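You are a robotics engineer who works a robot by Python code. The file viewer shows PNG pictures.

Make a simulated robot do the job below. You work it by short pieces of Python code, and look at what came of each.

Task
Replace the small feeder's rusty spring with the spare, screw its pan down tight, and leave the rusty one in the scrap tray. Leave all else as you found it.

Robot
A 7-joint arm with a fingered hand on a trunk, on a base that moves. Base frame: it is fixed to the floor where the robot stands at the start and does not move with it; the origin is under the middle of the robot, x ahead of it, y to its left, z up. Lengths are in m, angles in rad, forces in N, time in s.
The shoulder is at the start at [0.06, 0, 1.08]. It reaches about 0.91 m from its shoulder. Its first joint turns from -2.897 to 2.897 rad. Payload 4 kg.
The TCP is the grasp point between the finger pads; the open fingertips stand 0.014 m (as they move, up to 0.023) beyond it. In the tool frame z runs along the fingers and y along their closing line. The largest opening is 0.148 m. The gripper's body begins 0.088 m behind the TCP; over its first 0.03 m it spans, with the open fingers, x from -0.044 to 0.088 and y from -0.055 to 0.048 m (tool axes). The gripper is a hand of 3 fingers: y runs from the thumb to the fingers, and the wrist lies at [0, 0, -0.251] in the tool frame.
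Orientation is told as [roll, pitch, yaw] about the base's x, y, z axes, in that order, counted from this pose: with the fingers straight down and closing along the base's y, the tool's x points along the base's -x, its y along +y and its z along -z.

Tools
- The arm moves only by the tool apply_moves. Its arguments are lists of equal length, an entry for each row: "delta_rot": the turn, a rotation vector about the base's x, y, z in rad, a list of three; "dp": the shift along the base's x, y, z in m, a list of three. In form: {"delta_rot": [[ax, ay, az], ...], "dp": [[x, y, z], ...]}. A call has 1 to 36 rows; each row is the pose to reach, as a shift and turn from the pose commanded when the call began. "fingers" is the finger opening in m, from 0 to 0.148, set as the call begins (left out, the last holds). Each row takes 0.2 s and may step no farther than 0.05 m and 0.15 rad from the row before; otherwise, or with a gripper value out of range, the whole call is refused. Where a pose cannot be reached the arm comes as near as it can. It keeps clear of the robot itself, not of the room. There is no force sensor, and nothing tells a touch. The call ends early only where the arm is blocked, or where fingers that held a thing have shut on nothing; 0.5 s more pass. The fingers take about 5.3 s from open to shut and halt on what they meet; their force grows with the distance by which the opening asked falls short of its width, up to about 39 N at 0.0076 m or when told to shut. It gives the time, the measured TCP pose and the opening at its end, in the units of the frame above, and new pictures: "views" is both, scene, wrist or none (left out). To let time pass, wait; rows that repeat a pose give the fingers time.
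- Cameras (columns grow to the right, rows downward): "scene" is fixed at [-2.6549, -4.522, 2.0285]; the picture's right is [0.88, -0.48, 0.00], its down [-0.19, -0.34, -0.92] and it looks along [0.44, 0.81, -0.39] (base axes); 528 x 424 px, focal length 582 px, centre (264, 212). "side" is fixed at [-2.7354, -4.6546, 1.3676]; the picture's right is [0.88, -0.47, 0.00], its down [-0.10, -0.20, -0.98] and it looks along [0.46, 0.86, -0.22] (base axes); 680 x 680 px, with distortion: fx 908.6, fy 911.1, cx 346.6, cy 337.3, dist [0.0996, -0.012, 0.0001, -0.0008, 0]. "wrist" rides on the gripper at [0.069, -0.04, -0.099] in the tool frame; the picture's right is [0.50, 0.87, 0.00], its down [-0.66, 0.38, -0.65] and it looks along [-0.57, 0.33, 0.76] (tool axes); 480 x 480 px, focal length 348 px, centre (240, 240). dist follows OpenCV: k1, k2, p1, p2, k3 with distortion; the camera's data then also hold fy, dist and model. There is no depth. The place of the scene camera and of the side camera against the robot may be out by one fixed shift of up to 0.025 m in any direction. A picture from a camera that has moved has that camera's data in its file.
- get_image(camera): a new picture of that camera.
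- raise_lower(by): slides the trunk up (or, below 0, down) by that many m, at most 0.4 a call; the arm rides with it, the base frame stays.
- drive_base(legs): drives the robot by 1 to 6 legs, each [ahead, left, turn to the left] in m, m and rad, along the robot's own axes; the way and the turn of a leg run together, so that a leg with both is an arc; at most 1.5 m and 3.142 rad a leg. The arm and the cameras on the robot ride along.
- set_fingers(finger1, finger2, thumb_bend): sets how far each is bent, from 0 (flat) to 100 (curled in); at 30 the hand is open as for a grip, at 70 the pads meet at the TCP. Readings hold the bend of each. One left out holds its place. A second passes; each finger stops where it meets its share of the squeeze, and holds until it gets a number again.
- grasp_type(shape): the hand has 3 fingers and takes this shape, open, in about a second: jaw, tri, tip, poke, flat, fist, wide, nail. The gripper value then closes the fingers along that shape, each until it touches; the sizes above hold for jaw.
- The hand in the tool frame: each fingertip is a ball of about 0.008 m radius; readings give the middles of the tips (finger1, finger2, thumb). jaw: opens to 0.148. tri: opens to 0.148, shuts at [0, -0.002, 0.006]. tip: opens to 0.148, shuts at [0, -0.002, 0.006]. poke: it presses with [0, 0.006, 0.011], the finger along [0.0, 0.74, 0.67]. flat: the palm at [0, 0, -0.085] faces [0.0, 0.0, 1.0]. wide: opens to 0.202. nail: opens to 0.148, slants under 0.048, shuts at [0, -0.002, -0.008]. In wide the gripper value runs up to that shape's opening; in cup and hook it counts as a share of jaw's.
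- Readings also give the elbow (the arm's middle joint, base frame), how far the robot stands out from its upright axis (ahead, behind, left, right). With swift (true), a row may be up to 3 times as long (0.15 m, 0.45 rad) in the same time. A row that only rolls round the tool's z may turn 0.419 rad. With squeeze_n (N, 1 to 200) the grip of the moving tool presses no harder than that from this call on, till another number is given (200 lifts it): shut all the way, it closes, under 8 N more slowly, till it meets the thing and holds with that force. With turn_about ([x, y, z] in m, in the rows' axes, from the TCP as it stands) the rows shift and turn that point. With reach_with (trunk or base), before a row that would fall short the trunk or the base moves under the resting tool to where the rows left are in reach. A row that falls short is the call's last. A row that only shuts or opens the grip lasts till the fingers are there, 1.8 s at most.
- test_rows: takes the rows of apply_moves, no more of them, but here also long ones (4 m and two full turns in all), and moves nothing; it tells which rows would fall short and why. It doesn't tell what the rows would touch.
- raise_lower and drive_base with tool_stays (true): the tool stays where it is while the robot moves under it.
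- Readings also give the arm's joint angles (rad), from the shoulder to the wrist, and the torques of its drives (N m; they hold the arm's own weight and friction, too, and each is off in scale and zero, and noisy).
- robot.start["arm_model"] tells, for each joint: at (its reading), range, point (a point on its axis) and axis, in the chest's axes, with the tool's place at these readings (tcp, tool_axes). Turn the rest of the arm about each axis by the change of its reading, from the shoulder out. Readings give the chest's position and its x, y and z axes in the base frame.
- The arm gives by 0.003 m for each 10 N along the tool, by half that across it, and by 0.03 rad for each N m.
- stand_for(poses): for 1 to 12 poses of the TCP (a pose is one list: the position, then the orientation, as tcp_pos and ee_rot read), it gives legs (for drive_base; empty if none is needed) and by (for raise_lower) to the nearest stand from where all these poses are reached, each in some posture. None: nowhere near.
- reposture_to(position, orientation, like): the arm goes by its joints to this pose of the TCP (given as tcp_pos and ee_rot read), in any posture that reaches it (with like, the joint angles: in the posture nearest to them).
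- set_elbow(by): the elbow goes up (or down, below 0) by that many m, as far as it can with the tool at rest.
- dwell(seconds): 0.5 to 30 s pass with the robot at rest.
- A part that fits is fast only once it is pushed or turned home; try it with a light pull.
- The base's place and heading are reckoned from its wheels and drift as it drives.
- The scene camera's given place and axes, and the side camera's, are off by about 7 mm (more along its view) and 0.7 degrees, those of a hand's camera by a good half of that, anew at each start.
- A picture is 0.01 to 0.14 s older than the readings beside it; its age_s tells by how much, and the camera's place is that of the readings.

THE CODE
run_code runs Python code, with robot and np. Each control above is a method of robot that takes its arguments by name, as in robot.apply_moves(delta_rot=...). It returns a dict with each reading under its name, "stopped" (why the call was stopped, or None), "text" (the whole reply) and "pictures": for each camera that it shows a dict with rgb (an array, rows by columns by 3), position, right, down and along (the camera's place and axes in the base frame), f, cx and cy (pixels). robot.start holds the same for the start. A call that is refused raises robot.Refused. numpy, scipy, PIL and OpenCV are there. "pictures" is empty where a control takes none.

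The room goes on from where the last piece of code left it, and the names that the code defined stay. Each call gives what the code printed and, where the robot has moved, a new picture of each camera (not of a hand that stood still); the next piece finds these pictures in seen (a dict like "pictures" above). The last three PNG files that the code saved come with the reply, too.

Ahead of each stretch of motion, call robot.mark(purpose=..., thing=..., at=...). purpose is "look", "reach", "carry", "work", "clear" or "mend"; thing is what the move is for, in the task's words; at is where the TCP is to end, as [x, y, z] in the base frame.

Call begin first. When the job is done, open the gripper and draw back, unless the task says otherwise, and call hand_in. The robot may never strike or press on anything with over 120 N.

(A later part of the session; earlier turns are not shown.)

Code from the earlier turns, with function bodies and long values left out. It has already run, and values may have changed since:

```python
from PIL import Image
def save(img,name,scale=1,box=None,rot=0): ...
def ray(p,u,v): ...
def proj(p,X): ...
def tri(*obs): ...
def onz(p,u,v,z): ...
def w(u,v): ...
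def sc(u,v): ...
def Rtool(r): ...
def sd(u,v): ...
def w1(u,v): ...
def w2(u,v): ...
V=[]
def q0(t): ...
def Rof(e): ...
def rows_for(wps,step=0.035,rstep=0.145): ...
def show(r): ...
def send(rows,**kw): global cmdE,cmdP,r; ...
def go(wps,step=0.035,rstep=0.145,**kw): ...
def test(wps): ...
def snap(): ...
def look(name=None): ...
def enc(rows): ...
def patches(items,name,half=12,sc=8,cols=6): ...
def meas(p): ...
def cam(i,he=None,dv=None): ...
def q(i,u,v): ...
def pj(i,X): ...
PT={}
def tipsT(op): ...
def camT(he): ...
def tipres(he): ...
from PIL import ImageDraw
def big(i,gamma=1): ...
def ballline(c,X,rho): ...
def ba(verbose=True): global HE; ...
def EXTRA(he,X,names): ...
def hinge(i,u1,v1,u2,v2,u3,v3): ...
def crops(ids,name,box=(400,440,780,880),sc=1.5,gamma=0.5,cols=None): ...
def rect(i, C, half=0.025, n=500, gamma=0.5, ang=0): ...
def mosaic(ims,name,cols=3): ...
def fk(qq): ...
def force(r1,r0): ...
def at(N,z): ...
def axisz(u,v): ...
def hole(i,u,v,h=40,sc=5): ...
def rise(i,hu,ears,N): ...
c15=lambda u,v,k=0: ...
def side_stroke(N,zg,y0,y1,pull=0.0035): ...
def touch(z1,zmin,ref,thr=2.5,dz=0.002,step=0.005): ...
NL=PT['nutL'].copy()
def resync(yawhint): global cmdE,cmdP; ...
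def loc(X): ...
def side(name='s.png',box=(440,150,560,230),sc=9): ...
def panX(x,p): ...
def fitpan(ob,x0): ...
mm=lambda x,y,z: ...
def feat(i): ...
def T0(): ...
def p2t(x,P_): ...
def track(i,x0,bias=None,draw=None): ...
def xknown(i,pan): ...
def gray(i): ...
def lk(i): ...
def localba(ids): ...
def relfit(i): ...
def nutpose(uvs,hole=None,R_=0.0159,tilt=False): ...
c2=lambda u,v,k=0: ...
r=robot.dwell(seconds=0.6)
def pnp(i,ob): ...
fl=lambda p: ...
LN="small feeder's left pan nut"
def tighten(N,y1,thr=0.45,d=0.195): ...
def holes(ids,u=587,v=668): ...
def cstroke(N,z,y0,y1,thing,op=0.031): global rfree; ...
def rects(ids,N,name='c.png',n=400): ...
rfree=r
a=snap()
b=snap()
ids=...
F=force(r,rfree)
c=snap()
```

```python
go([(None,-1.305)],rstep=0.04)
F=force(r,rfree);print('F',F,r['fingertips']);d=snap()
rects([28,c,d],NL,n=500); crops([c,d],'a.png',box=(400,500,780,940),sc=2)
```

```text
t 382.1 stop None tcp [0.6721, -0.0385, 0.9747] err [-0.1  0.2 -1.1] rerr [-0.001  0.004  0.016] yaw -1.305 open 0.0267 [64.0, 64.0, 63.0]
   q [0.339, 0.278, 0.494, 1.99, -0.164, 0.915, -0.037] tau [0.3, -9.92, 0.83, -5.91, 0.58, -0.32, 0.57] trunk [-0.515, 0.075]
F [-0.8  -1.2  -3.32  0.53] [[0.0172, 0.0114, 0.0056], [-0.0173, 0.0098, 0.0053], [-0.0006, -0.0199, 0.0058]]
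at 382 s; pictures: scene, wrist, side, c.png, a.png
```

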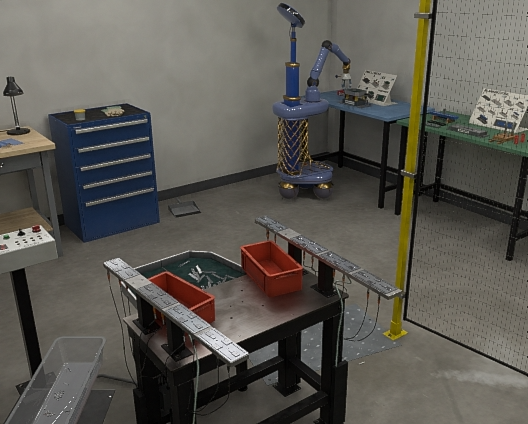

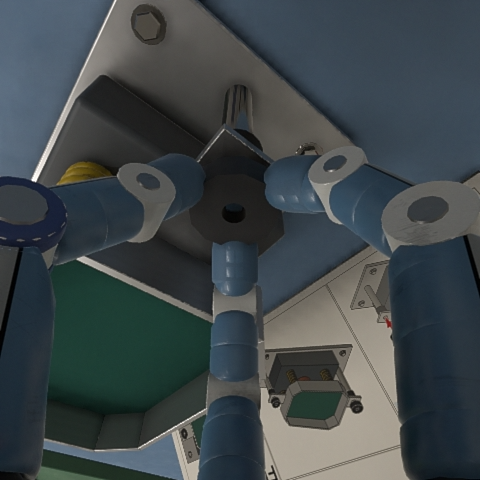

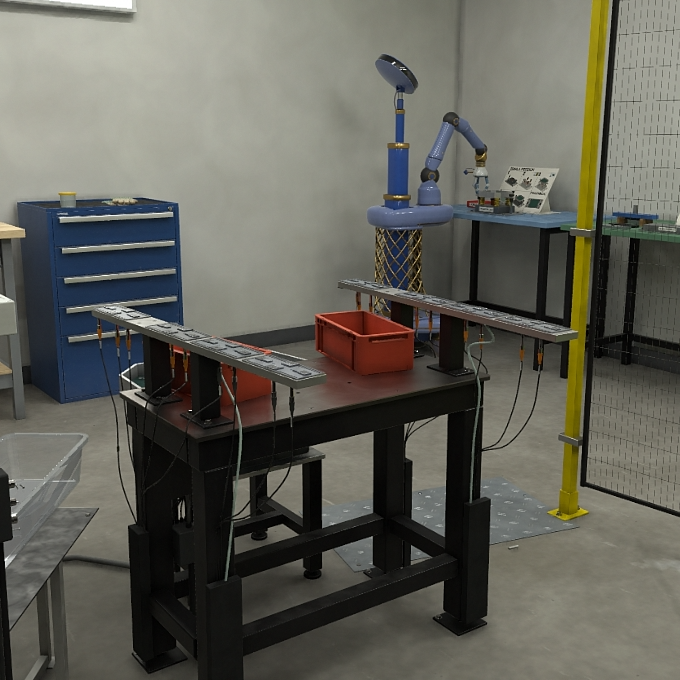

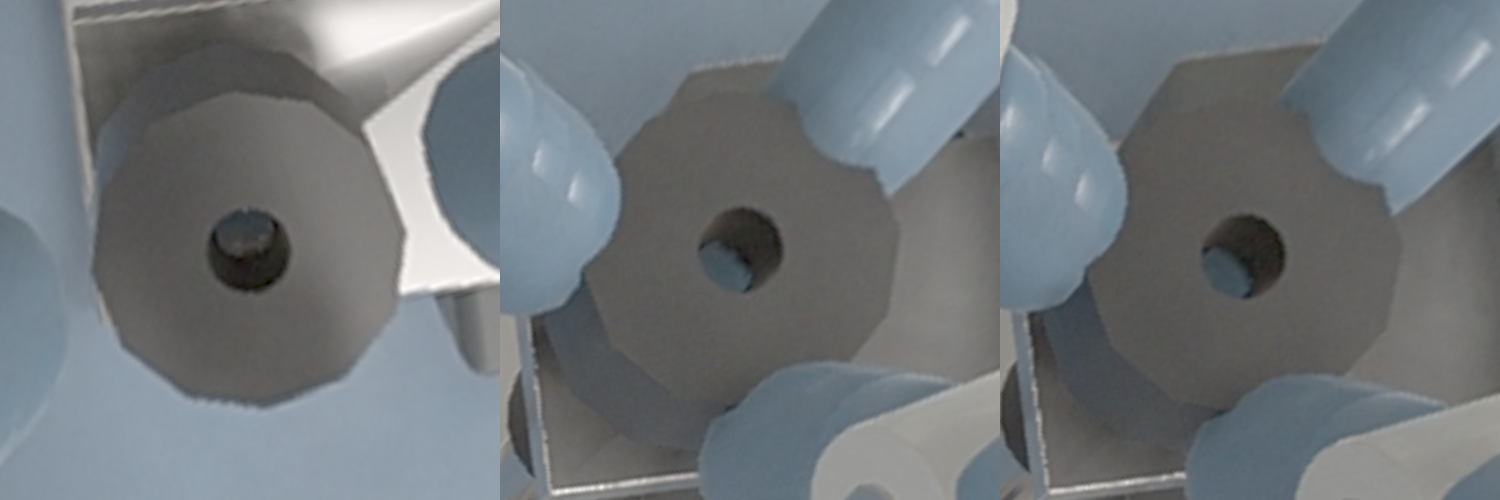

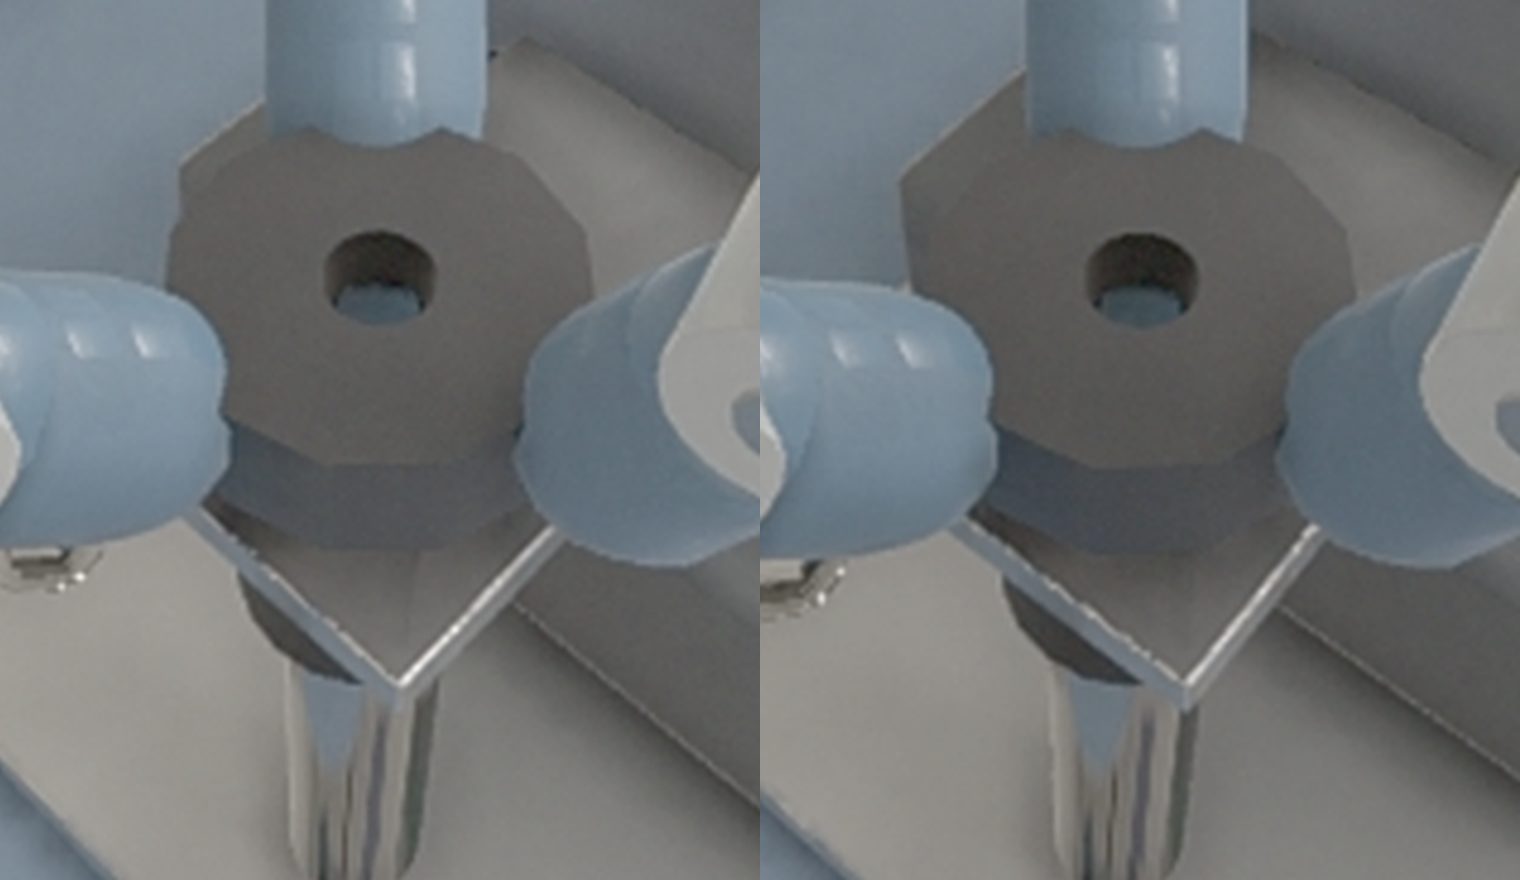

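```python
END=[0.60,-0.12,1.13]
robot.mark(purpose='clear',thing=LN,at=END)
go([(at(NL,0.9772),None,0.0005),(at(NL,0.990),None,0.004),(at(NL,1.006),None,0.008)],fingers=0.038)
e=snap()
wps=[([0.665,-0.045,1.04],-1.2),(END,-0.55)]
test(wps)
go(wps,step=0.02,fingers=0.085)
f=look('a.png'); rects([28,e],NL,n=500); holes([28,e],587,745)
```

```text
t 385.1 stop None tcp [0.6726, -0.0375, 1.0042] err [ 0.4  1.2 -1.8] rerr [0.    0.002 0.   ] yaw -1.305 open 0.0386 [60.0, 60.0, 60.0]
   q [0.347, 0.229, 0.499, 1.946, -0.129, 0.998, -0.051] tau [-0.05, -8.36, 0.62, -5.22, 0.08, 0.1, 0.01] trunk [-0.515, 0.075]
every row is in reach
fingertips at the last pose, as now bent (base frame): [[0.588, -0.097, 1.123], [0.627, -0.121, 1.125], [0.587, -0.142, 1.123]]
t 387.4 stop None tcp [0.6009, -0.12, 1.1309] err [0.9 0.  0.9] rerr [ 0.001 -0.001 -0.003] yaw -0.550 open 0.0837 [47.0, 48.0, 47.0]
   q [0.543, -0.113, 0.365, 1.901, 0.044, 1.346, -1.203] tau [-0.37, -4.89, -0.36, -5.6, 0.02, 0.02, 0.03] trunk [-0.515, 0.075]
view 150
at 387 s; pictures: scene, wrist, side, a.png, c.png, b.png
```

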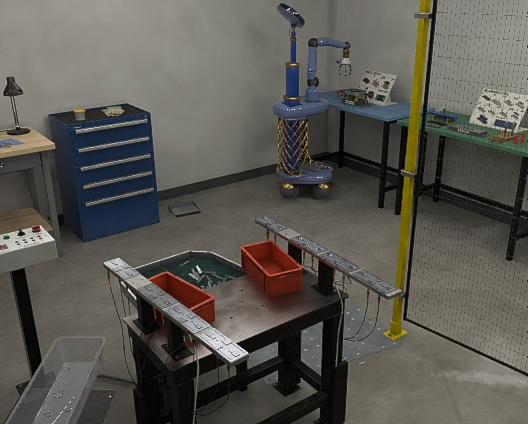

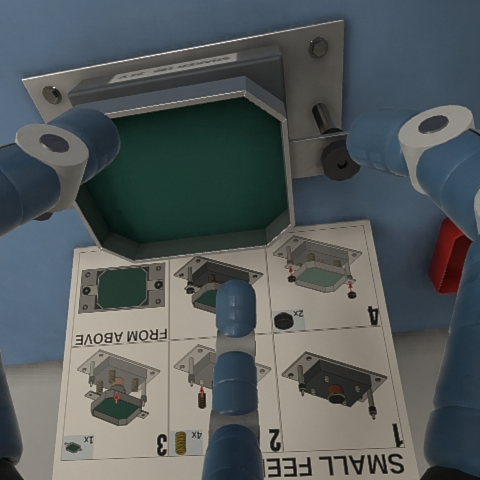

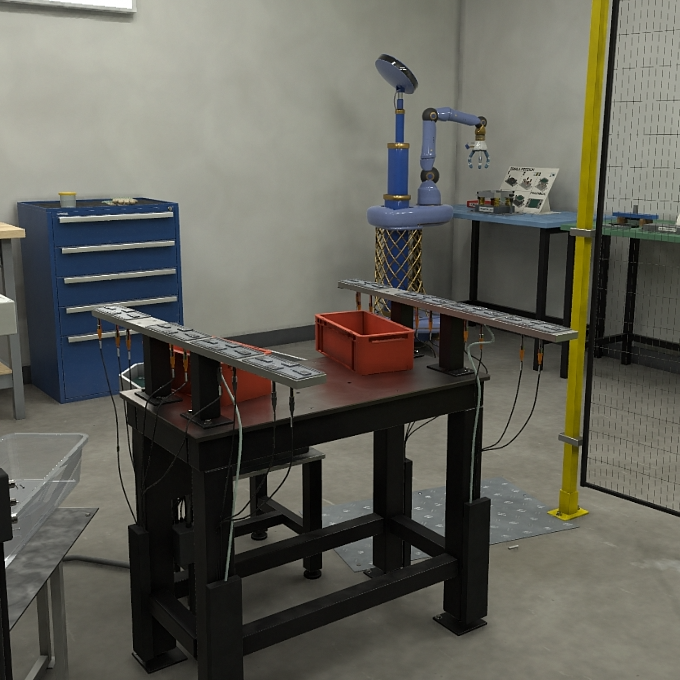

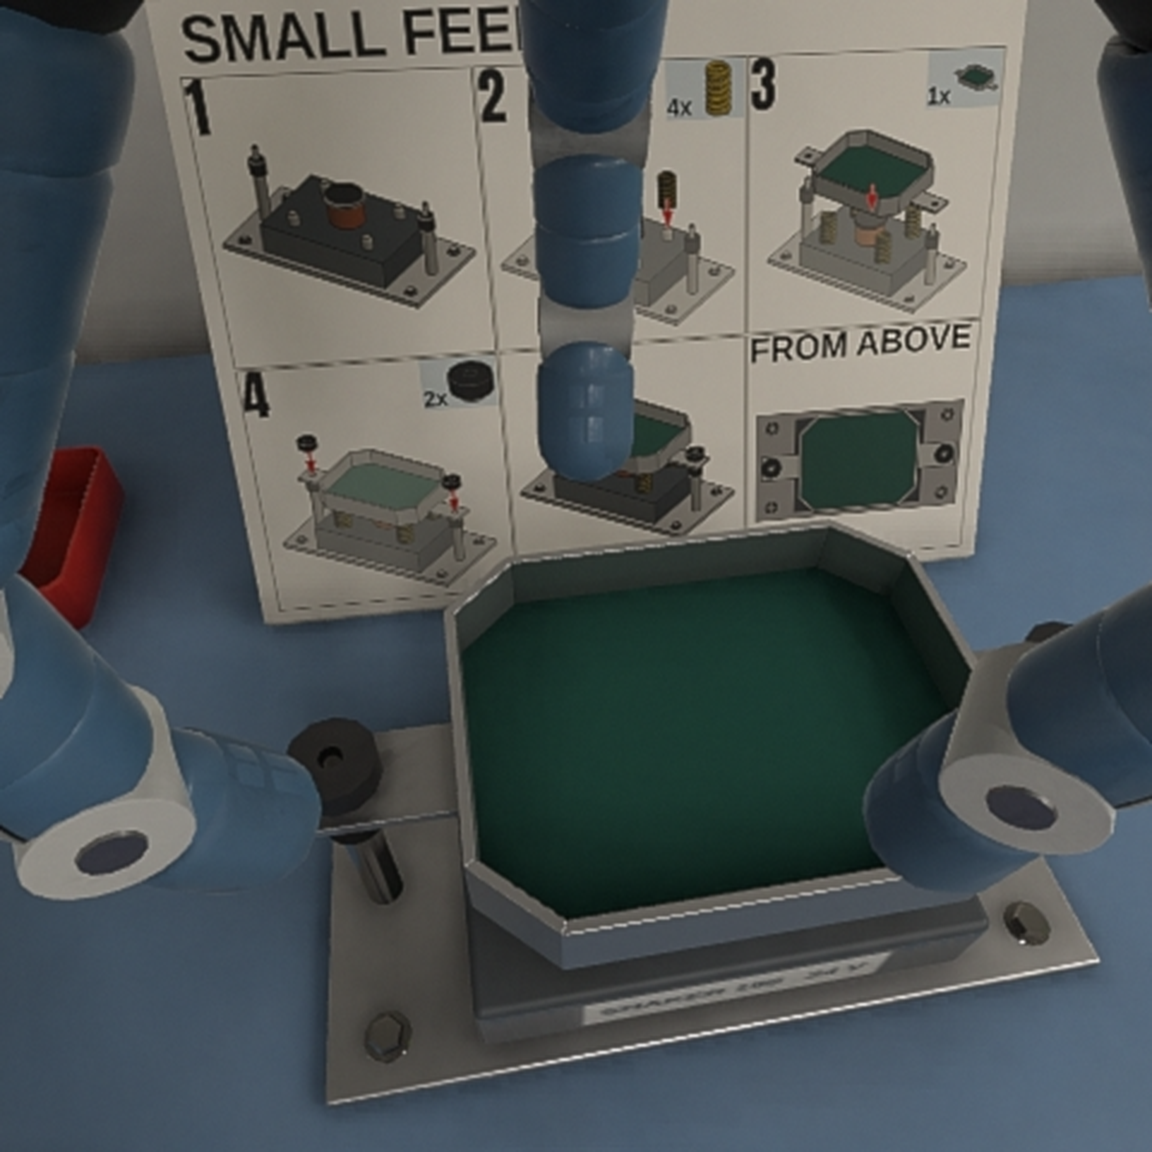

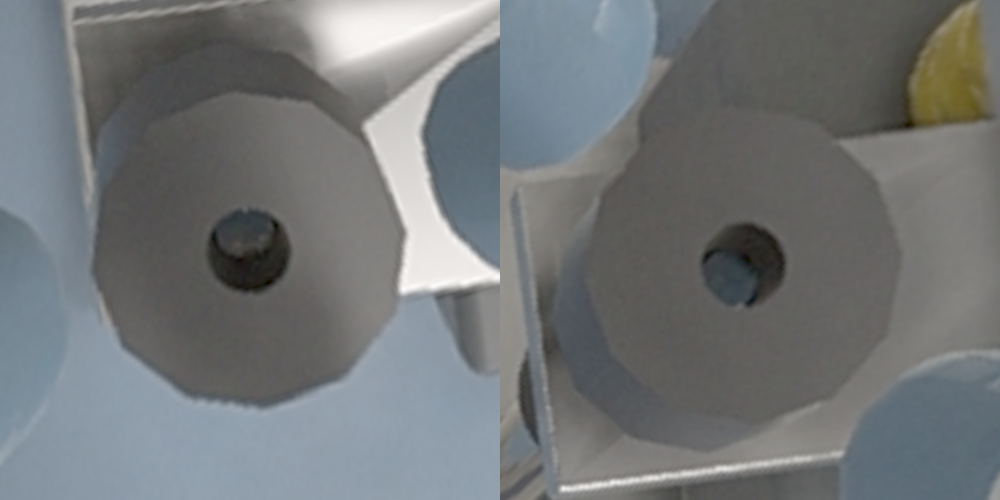

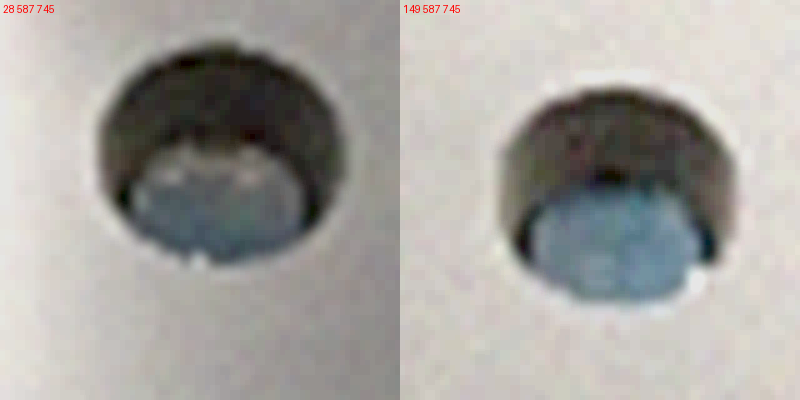

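```python
im=big(f,0.7).convert('RGB');dr=ImageDraw.Draw(im)
for k in ['p1','p2','p3','p5','p6','p7','p8','nutL','nutR','plFL','plFR','card']:
    uv=proj(cam(f),np.array(PT[k]).reshape(1,3))[0];u,v=(480-uv)*2.4
    dr.ellipse((u-4,v-4,u+4,v+4),outline=(255,0,0));dr.text((u+6,v),k,fill=(255,255,0))
im.save('a.png')
s0=robot.start['pictures'].get('side');s1=robot.get_image(camera='side')['pictures']['side']
box=(440,150,600,240);o=Image.new('RGB',(960,1080))
for k,s in enumerate([s0,s1]):
    if s is not None:o.paste(Image.fromarray(s['rgb'].astype(np.uint8)).crop(box).resize((960,540),Image.LANCZOS),(0,540*k))
o.save('b.png')
```

```text
at 387 s; pictures: a.png, b.png
```

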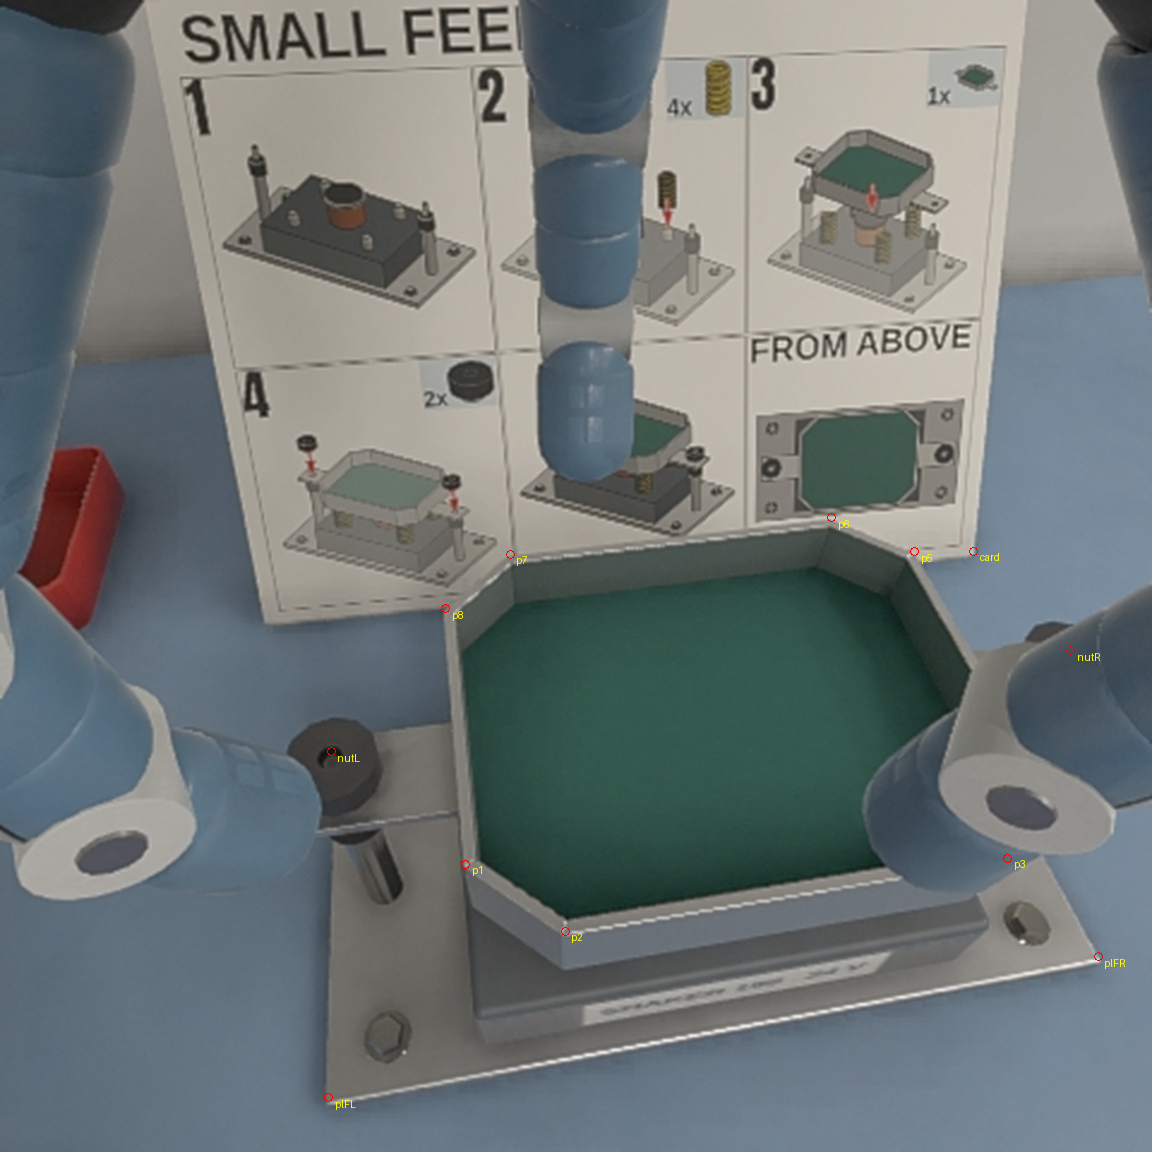

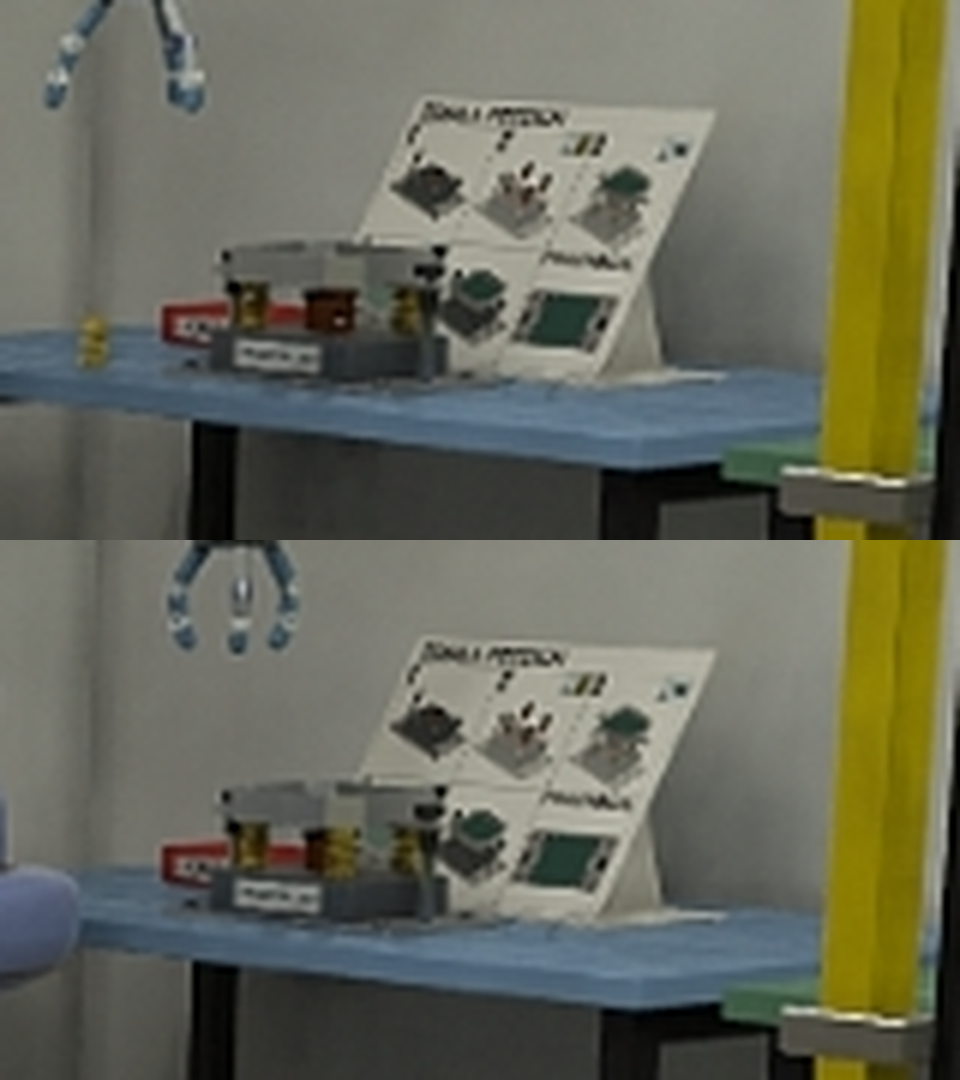

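Request:
hand_in()

```text
Handed in.
```

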